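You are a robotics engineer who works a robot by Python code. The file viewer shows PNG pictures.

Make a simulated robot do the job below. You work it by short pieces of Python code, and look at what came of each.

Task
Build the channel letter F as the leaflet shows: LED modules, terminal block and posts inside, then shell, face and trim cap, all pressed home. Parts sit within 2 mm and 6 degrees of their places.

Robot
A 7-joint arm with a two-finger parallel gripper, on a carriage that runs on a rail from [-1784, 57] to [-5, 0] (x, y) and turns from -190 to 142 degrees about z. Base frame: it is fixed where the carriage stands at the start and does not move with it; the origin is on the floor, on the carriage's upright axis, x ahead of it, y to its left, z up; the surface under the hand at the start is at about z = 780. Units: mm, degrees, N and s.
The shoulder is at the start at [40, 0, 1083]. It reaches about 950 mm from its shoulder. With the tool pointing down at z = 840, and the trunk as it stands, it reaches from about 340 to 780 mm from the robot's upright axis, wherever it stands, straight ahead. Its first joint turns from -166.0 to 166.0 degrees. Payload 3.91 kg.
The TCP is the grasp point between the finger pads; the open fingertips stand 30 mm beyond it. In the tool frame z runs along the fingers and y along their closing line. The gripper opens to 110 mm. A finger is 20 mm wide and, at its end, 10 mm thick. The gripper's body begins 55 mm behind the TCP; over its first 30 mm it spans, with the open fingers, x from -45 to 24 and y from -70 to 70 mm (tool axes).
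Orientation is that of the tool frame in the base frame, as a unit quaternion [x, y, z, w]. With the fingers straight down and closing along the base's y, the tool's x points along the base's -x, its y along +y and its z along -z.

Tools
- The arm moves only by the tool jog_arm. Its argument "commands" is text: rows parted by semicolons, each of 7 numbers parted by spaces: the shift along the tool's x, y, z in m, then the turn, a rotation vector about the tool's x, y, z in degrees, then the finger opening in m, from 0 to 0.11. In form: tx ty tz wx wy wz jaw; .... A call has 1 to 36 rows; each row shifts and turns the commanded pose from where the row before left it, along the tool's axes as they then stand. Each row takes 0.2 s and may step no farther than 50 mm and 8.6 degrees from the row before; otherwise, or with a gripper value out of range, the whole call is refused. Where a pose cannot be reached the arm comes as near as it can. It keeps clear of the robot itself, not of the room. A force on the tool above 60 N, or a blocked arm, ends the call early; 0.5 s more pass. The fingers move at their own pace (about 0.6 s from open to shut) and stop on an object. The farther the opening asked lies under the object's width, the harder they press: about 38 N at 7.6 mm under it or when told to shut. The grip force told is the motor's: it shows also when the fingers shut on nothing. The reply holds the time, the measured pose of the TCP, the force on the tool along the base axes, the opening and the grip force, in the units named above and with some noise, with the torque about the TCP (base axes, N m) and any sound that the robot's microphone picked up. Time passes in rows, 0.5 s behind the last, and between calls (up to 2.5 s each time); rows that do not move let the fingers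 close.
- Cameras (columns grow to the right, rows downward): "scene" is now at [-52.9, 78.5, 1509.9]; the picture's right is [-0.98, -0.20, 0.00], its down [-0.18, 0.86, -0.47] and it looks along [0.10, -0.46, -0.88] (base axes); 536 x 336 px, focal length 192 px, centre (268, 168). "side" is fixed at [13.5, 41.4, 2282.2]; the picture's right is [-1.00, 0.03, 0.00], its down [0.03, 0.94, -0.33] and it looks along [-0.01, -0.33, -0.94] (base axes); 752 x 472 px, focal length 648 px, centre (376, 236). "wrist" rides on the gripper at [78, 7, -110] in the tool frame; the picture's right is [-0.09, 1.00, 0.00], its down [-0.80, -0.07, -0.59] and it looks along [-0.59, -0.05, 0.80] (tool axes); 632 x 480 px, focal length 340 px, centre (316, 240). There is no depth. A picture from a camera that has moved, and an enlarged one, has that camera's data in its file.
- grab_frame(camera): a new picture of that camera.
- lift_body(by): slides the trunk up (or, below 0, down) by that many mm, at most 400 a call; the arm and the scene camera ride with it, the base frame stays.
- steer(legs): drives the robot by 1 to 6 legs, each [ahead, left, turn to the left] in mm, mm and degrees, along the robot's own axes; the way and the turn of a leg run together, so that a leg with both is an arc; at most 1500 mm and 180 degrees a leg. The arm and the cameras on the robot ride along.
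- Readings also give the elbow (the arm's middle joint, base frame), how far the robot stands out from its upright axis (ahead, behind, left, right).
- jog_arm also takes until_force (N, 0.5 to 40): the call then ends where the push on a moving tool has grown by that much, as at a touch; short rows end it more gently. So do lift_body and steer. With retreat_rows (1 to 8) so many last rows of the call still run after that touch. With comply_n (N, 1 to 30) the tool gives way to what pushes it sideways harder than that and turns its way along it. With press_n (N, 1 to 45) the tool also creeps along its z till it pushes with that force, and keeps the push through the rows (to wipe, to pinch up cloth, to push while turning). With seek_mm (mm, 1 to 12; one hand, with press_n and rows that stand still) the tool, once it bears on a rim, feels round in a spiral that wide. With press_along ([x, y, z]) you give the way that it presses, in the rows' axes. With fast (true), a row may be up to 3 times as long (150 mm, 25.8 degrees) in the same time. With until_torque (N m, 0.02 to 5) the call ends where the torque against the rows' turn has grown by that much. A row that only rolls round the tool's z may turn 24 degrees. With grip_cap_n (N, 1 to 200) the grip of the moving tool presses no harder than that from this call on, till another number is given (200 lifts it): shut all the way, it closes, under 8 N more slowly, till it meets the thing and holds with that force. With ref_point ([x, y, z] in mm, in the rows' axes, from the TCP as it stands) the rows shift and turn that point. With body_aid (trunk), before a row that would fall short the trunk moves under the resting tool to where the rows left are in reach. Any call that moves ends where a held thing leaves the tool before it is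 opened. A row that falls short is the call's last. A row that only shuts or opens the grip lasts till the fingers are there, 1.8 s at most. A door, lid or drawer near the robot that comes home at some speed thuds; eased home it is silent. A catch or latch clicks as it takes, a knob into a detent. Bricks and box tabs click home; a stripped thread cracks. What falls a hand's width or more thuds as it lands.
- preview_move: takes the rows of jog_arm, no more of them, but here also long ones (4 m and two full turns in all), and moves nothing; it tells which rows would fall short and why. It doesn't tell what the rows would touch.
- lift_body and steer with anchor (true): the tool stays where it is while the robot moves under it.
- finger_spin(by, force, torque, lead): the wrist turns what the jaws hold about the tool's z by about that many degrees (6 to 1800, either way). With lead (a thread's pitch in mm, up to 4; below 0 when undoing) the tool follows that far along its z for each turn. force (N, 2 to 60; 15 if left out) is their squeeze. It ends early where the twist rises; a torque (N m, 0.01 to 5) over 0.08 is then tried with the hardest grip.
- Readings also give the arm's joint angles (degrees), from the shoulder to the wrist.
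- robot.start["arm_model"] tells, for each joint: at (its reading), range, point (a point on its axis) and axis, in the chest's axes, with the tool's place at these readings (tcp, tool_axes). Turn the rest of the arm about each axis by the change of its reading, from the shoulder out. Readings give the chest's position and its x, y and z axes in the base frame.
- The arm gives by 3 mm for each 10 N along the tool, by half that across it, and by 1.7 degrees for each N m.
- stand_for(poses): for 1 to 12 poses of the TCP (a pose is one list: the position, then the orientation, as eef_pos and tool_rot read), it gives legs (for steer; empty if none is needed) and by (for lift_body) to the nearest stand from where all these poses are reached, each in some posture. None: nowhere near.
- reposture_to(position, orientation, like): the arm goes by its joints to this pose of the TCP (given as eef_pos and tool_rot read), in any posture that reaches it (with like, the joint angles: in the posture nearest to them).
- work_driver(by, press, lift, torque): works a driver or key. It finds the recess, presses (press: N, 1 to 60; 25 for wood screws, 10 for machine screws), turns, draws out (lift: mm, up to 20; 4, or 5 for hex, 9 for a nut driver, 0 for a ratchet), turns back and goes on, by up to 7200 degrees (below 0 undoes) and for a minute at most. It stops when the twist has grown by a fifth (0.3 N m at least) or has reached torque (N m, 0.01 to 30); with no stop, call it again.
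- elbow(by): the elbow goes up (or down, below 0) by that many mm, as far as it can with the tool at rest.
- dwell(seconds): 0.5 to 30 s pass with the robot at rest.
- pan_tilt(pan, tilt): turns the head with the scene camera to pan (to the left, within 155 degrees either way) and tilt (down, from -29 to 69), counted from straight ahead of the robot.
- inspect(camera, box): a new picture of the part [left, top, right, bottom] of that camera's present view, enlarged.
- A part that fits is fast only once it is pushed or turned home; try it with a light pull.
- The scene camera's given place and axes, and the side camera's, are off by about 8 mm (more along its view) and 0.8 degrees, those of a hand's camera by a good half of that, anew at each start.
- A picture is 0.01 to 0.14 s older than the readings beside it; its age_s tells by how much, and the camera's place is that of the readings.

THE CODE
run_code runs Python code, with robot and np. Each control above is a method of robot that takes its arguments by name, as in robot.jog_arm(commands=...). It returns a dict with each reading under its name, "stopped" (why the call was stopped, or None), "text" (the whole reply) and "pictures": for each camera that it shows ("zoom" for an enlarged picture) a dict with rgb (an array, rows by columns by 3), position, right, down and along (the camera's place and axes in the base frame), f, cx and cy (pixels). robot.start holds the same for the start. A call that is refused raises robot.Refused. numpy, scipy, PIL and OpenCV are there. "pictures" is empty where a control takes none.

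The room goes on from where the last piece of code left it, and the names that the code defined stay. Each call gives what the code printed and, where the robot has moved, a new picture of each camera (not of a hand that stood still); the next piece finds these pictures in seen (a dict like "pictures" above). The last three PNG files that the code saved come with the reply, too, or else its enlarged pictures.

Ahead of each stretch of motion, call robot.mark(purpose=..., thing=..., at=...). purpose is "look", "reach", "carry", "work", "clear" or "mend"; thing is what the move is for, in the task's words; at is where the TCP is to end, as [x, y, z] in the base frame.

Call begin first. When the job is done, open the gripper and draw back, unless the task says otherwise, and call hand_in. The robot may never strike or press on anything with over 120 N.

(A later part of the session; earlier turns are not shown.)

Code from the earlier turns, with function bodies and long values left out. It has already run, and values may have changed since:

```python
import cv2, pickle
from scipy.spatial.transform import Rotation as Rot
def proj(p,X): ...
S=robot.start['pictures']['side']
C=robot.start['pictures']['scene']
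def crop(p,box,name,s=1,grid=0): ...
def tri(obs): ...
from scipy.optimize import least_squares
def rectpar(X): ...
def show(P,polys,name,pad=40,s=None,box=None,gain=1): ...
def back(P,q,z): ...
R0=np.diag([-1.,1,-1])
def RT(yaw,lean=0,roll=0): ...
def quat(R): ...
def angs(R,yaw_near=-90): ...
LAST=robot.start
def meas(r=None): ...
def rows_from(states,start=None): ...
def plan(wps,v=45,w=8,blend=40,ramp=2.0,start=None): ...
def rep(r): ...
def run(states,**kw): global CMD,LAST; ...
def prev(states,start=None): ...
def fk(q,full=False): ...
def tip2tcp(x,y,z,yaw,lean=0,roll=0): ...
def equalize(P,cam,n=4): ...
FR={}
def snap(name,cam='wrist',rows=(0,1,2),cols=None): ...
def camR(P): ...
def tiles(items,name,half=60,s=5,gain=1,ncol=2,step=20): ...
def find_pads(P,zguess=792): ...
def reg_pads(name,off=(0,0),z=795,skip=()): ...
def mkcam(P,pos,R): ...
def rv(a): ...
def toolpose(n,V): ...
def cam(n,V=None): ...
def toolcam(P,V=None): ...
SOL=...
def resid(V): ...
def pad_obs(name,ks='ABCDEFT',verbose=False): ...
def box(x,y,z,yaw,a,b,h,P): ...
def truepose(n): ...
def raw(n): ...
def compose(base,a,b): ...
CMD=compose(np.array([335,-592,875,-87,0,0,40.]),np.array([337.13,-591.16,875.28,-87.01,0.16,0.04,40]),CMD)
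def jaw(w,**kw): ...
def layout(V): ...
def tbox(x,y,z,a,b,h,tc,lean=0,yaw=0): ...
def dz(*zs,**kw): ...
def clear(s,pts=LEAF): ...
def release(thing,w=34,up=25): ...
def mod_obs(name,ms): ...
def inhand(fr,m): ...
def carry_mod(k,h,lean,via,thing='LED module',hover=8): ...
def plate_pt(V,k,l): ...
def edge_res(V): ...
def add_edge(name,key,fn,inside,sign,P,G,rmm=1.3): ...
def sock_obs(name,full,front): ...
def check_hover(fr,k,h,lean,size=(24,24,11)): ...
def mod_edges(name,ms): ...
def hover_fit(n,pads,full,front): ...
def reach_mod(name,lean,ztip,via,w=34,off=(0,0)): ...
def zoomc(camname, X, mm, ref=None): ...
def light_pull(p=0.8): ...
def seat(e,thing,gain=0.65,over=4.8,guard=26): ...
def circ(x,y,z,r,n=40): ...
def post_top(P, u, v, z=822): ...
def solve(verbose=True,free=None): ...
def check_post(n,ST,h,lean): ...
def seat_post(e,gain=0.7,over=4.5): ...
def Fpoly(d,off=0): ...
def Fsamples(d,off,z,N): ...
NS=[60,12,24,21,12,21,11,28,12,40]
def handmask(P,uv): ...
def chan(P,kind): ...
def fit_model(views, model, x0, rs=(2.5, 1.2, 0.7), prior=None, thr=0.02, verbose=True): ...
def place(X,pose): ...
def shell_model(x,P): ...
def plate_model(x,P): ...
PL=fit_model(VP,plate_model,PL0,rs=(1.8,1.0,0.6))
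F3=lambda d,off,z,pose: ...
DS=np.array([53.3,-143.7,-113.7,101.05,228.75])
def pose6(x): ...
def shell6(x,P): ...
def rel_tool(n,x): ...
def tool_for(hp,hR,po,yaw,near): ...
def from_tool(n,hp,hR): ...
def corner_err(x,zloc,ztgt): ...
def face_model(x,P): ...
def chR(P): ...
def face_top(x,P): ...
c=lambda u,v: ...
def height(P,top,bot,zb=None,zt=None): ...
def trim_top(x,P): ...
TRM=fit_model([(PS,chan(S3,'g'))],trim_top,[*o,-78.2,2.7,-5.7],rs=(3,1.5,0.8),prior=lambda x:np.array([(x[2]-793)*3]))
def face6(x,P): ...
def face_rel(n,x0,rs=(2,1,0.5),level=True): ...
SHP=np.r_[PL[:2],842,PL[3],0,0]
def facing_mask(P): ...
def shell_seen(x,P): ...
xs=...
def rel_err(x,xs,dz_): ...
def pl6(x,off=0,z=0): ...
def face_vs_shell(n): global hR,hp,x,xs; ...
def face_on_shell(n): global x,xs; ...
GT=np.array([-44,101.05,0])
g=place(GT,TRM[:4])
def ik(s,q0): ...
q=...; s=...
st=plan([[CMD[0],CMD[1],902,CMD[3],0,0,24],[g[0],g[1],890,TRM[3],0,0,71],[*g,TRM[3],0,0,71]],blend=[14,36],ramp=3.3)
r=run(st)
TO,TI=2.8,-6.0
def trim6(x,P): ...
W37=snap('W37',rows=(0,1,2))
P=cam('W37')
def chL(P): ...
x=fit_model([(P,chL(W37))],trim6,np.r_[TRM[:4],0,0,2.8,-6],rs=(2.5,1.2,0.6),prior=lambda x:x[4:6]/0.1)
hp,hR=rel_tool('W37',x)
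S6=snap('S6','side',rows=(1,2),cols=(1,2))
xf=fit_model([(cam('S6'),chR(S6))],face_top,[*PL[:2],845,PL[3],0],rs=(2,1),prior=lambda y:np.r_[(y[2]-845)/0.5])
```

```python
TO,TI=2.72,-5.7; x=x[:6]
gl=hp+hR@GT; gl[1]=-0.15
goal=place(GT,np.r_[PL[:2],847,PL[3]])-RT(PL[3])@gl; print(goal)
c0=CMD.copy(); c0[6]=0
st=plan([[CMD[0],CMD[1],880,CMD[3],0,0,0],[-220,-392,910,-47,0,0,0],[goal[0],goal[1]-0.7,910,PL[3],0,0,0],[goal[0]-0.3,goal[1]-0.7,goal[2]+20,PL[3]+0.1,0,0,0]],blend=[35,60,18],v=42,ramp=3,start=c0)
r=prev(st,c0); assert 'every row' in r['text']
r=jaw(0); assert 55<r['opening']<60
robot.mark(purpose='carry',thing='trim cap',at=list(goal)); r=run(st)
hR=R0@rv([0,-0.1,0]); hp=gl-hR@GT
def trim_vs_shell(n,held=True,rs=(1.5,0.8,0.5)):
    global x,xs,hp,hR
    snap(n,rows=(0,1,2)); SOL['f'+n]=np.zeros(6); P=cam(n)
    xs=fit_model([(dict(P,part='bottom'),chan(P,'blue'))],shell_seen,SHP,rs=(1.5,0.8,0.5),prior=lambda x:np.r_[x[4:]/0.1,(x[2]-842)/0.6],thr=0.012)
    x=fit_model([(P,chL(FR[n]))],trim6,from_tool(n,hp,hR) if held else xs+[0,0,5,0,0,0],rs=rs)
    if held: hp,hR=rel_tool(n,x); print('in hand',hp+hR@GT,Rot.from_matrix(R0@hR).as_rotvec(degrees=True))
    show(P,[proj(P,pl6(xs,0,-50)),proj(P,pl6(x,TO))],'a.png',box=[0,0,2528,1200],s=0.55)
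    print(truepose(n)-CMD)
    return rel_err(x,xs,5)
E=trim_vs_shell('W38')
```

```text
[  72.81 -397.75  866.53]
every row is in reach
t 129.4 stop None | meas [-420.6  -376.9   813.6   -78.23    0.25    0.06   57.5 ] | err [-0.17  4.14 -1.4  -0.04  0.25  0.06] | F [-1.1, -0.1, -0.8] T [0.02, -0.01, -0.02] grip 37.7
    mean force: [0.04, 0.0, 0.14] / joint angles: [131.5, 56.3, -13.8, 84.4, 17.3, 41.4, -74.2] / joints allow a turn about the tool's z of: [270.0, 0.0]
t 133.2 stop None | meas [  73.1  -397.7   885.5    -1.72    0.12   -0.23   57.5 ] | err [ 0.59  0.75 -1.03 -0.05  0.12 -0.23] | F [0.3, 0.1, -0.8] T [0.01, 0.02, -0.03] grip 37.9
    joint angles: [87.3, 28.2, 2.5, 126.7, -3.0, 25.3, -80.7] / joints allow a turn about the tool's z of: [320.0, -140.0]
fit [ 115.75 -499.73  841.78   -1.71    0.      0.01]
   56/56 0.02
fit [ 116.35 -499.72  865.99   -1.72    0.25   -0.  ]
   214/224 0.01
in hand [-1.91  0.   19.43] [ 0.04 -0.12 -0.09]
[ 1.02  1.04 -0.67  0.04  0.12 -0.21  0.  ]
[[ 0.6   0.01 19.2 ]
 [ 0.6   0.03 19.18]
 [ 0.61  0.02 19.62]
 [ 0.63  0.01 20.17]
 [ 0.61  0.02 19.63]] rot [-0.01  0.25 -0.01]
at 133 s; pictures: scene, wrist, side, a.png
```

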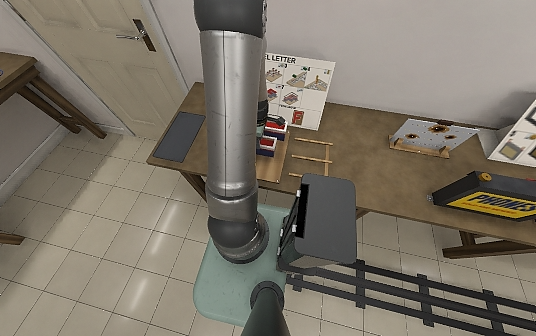

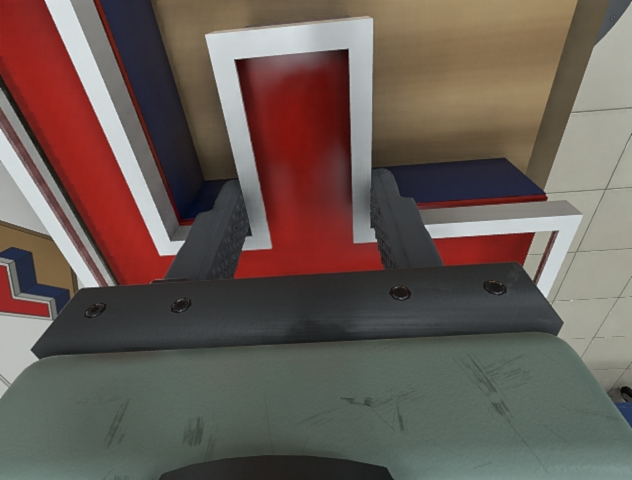

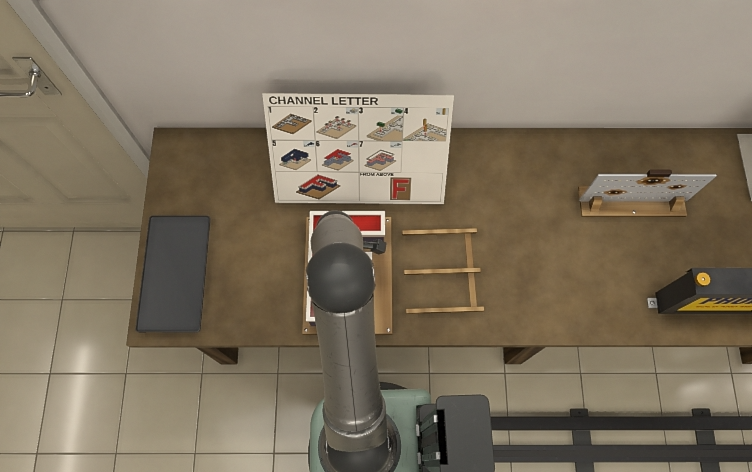

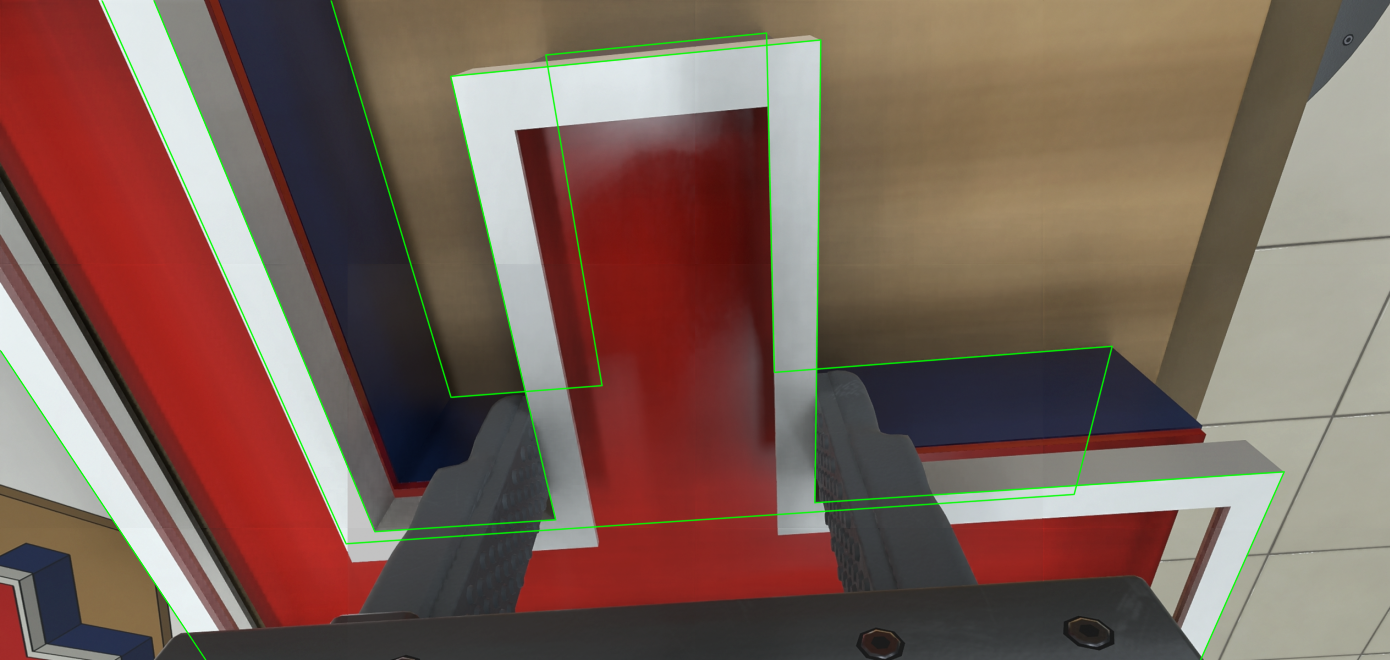

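```python
t=CMD+[-0.45,-0.1,0,-0.05,0,0.15,0]; zs=867.0
robot.mark(purpose='carry',thing='trim cap',at=[t[0],t[1],zs])
r=run([np.r_[t[:2],zs+z,t[3:]] for z in (16.5,14,12,10,7.5,5)],until_force=7)
if not r['stopped'] and r['contact_force'][2]<4:
    robot.mark(purpose='work',thing='trim cap',at=[t[0],t[1],zs])
    r=run([np.r_[t[:2],zs+z,t[3:]] for z in (2.5,0,-3,-6)],until_force=26)
if r['stopped']: CMD[2]=r['eef_pos'][2]
E=trim_vs_shell('W39',rs=(0.8,0.5))
```

```text
t 134.8 stop None | meas [  72.4  -398.6   871.7    -1.72   -0.12    0.34   57.5 ] | err [ 0.34 -0.05 -0.3   0.   -0.12  0.19] | F [0.4, 0.3, -0.8] T [-0.02, 0.01, -0.01] grip 38.2
    joint angles: [87.3, 30.2, 2.3, 127.0, -3.1, 22.7, -80.7] / joints allow a turn about the tool's z of: [320.0, -140.0]
t 135.8 stop None | meas [  73.1  -397.8   867.8    -1.72    0.11    0.12   57.5 ] | err [ 1.04  0.75  6.8   0.    0.11 -0.03] | F [3.8, 1.6, 15.9] T [0.54, -0.13, 0.07] grip 38.1
    joint angles: [87.2, 31.1, 2.2, 126.8, -3.2, 22.1, -80.6] / joints allow a turn about the tool's z of: [320.0, -140.0] / heard: snap
fit [ 115.82 -500.    843.88   -1.75    0.01    0.01]
   54/54 0.01
fit [ 116.22 -500.53  848.     -1.78   -0.     -0.07]
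   222/224 0.01
in hand [-1.91 -0.   19.43] [ 0.05 -0.12 -0.09]
[ 1.42  0.45  6.37  0.03  0.05 -0.1   0.  ]
[[ 0.39 -0.53 -0.88]
 [ 0.39 -0.47 -1.07]
 [ 0.44 -0.48 -1.05]
 [ 0.5  -0.54 -0.94]
 [ 0.44 -0.52 -0.96]] rot [-0.03 -0.02 -0.08]
at 136 s; pictures: scene, wrist, side, a.png
```

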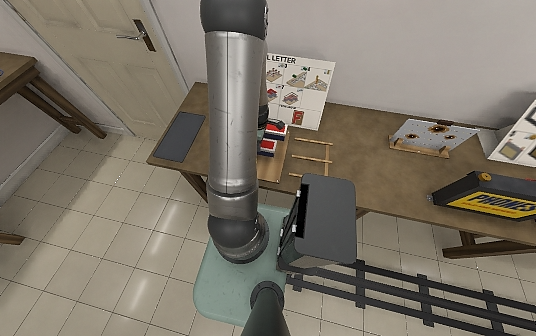

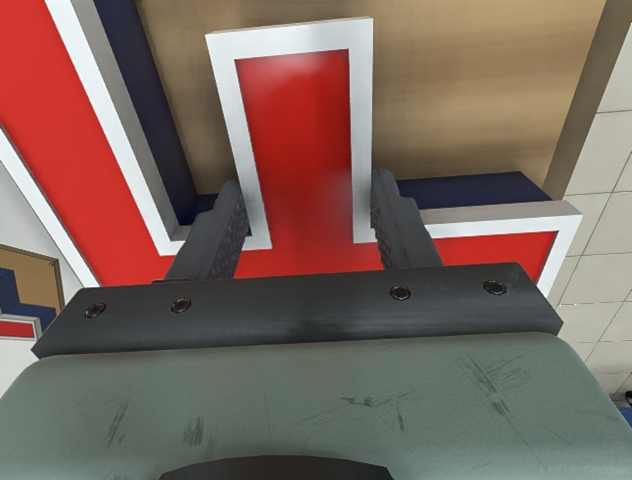

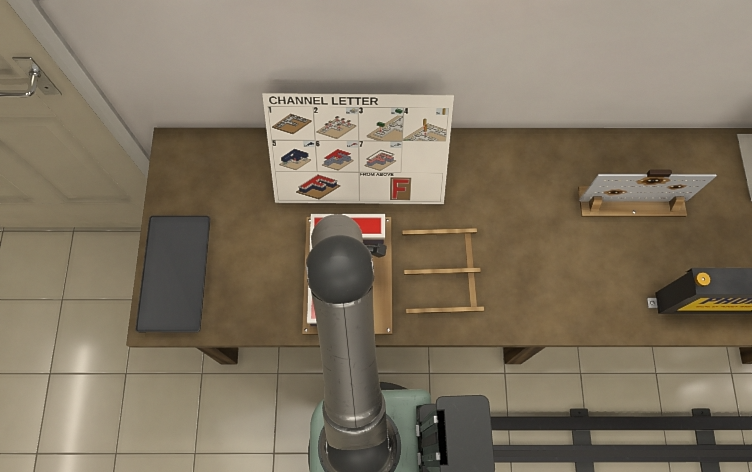

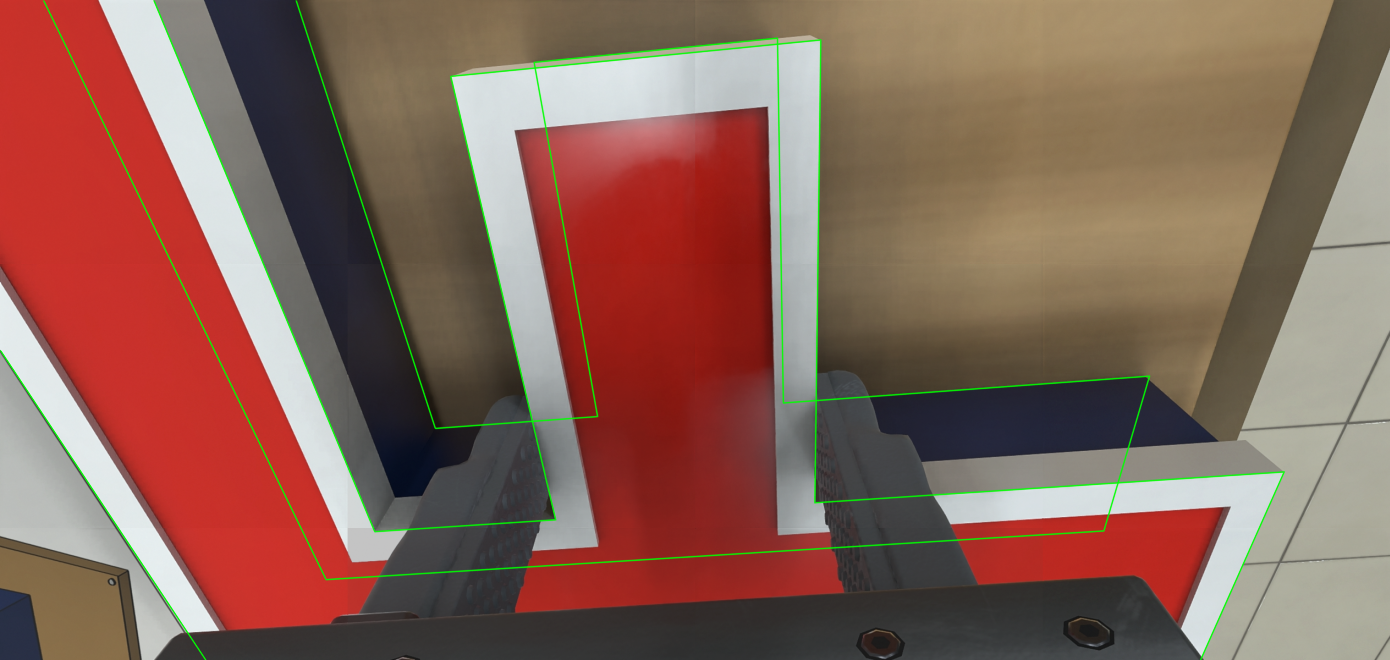

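```python
r=run([CMD+[0.3,0.2,4.7,0,0,0,0],CMD+[0.5,0.3,6.7,0,0,0,0]])
```

```text
t 136.6 stop None | meas [  73.1  -397.8   867.9    -1.72    0.11    0.     57.5 ] | err [ 0.54  0.45  0.2   0.    0.11 -0.15] | F [0.2, 0.4, -2.5] T [-0.29, -0.17, -0.03] grip 37.7
    joint angles: [87.1, 31.0, 2.2, 126.9, -3.2, 22.2, -80.5] / joints allow a turn about the tool's z of: [320.0, -140.0]
at 137 s; pictures: scene, wrist, side
```

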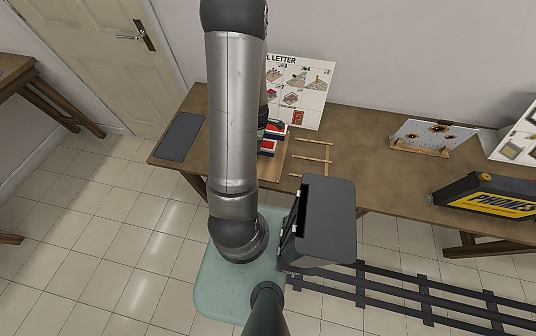

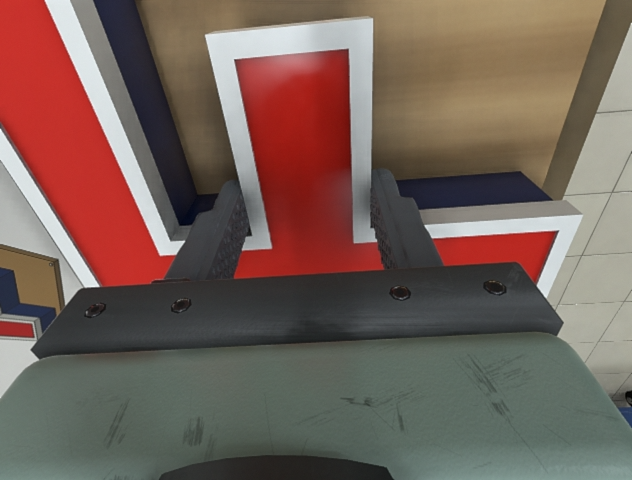

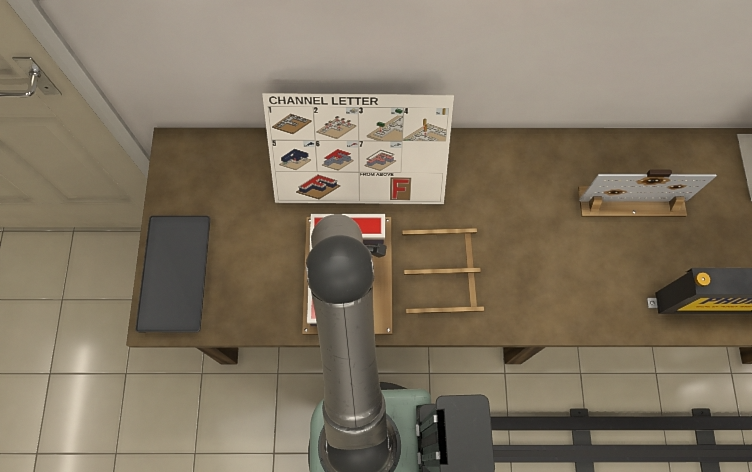

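```python
robot.mark(purpose='clear',thing='trim cap',at=[-110,-398,1000])
s=CMD.copy(); s[6]=72
st=plan([[s[0],s[1],935,*s[3:6],76],[-110,-398,1000,0,0,0,110]],blend=35,ramp=3,start=s)
r=run([s,*st])
W40=snap('W40',rows=(0,1,2)); SOL['fW40']=np.zeros(6); P=cam('W40')
xs=fit_model([(dict(P,part='bottom'),chan(P,'blue'))],shell_seen,SHP,rs=(2.5,1.2,0.6),prior=lambda x:np.r_[x[4:]/0.1,(x[2]-842)/0.6],thr=0.012)
x=fit_model([(P,chL(W40))],trim6,xs+[0,0,5,0,0,0],rs=(1.5,0.7)); E=rel_err(x,xs,5)
S7=snap('S7','side',rows=(0,1,2)); y=fit_model([(cam('S7'),chL(S7))],trim_top,[*PL[:2],847,PL[3],TO,TI],rs=(2,1)); print('side: trim - place',y[:4]-[*PL[:2],847,PL[3]])
crop(W40,[300,200,2300,1200],'a.png',0.65); crop(S7,[480,340,2950,1420],'b.png',0.58)
```

```text
t 139.3 stop None | meas [-110.6  -397.5  1001.3     0.     -0.23    0.11  108.4 ] | err [-0.6   0.5   1.3   0.   -0.23  0.11] | F [-0.1, 0.1, 0.5] T [-0.03, 0.01, 0.0] grip 0.1
    joint angles: [109.7, 16.9, -1.3, 118.8, 1.0, 44.4, -111.6] / joints allow a turn about the tool's z of: [340.0, -80.0]
fit [ 115.98 -499.32  842.52   -1.7    -0.04   -0.01]
   81/81 0.02
fit [ 116.2  -499.43  847.39   -1.7    -0.03   -0.19]
   140/140 0.03
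[[ 0.22 -0.11 -0.14]
 [ 0.22 -0.12 -0.57]
 [ 0.22 -0.12 -0.45]
 [ 0.21 -0.11 -0.09]
 [ 0.22 -0.12 -0.24]] rot [ 0.    0.01 -0.18]
fit [ 115.69 -500.73  845.92   -1.76    2.83   -5.78]
   479/482 0.04
side: trim - place [ 0.08 -0.41 -1.08  0.01]
at 139 s; pictures: scene, wrist, side, a.png, b.png
```

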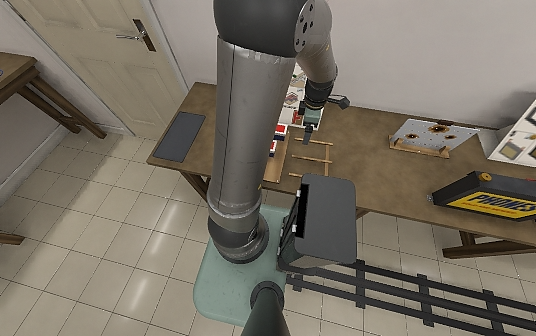

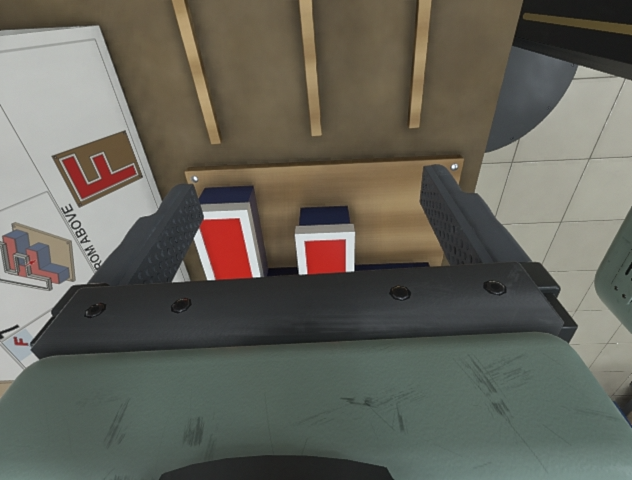

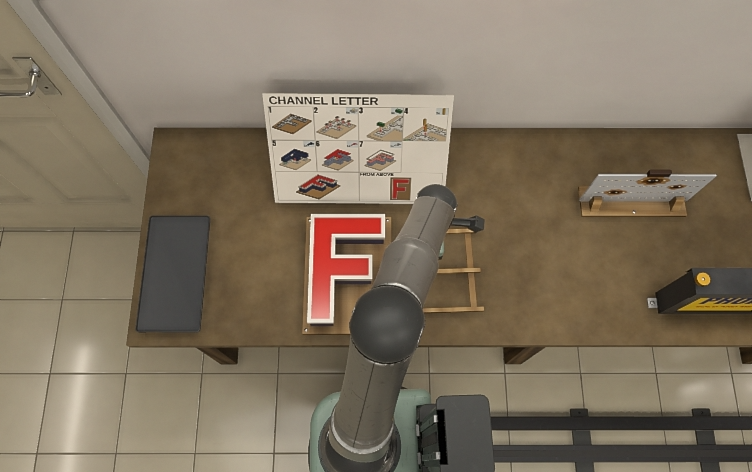

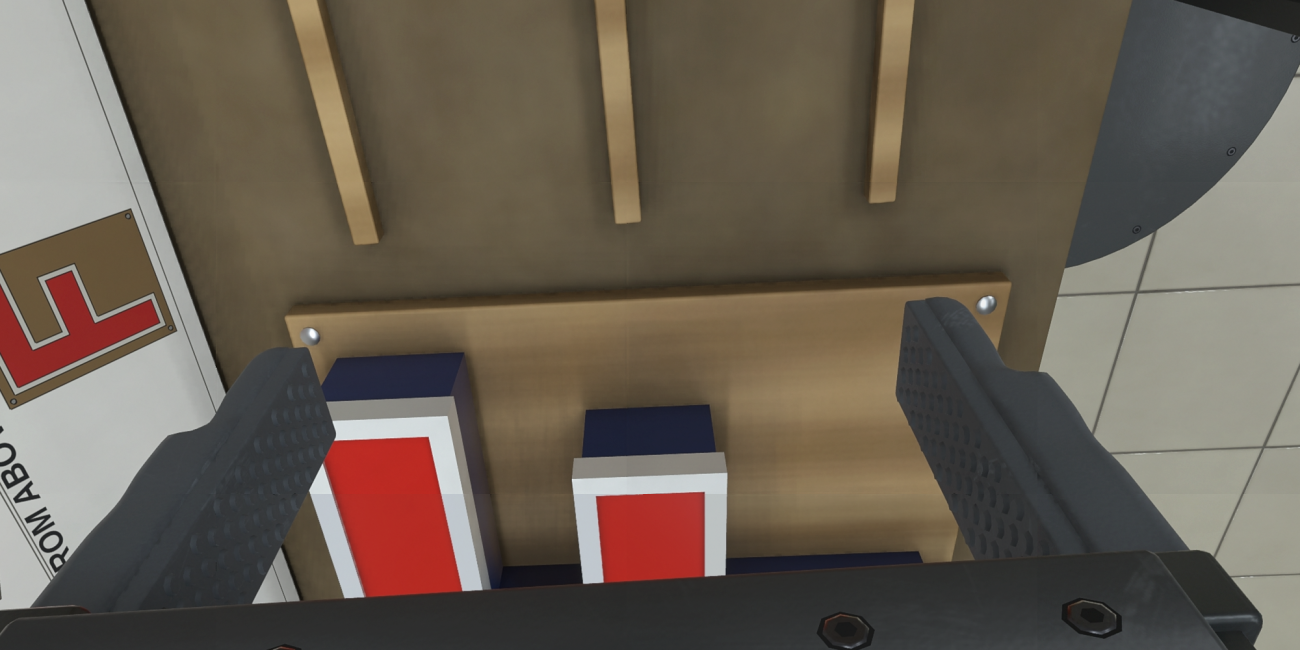

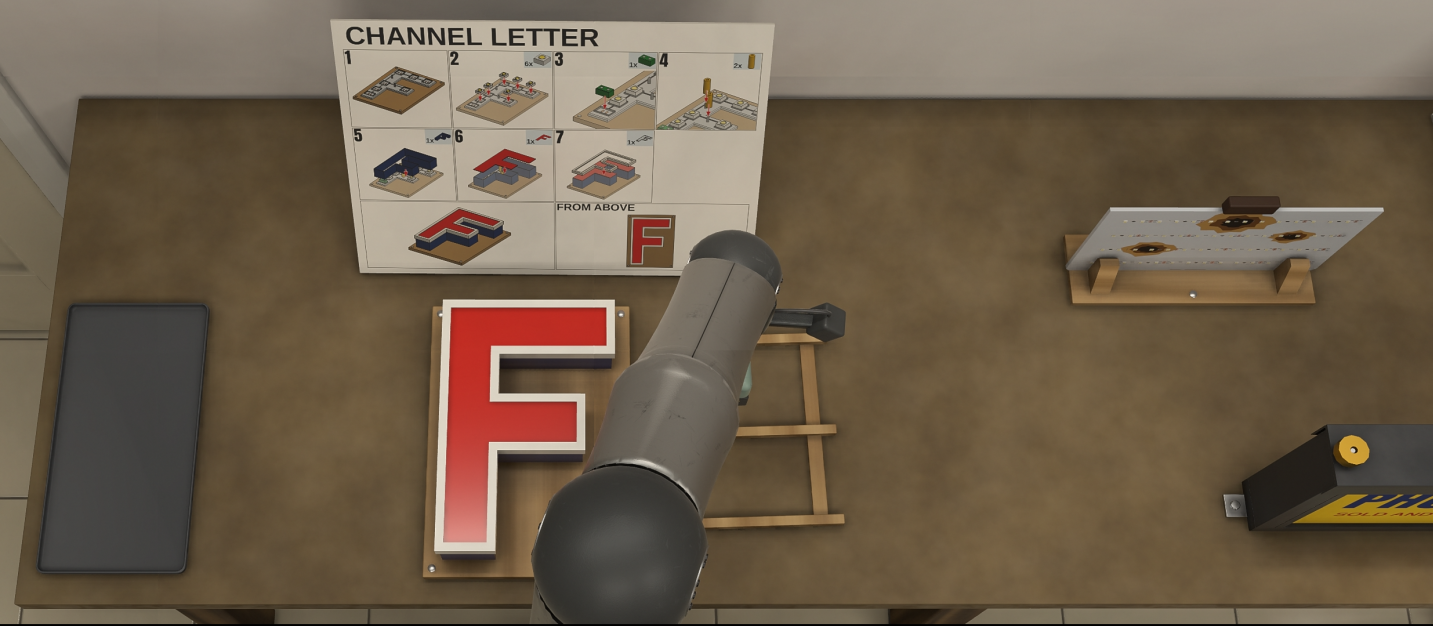

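Request:
hand_in()

```text
Handed in.
```

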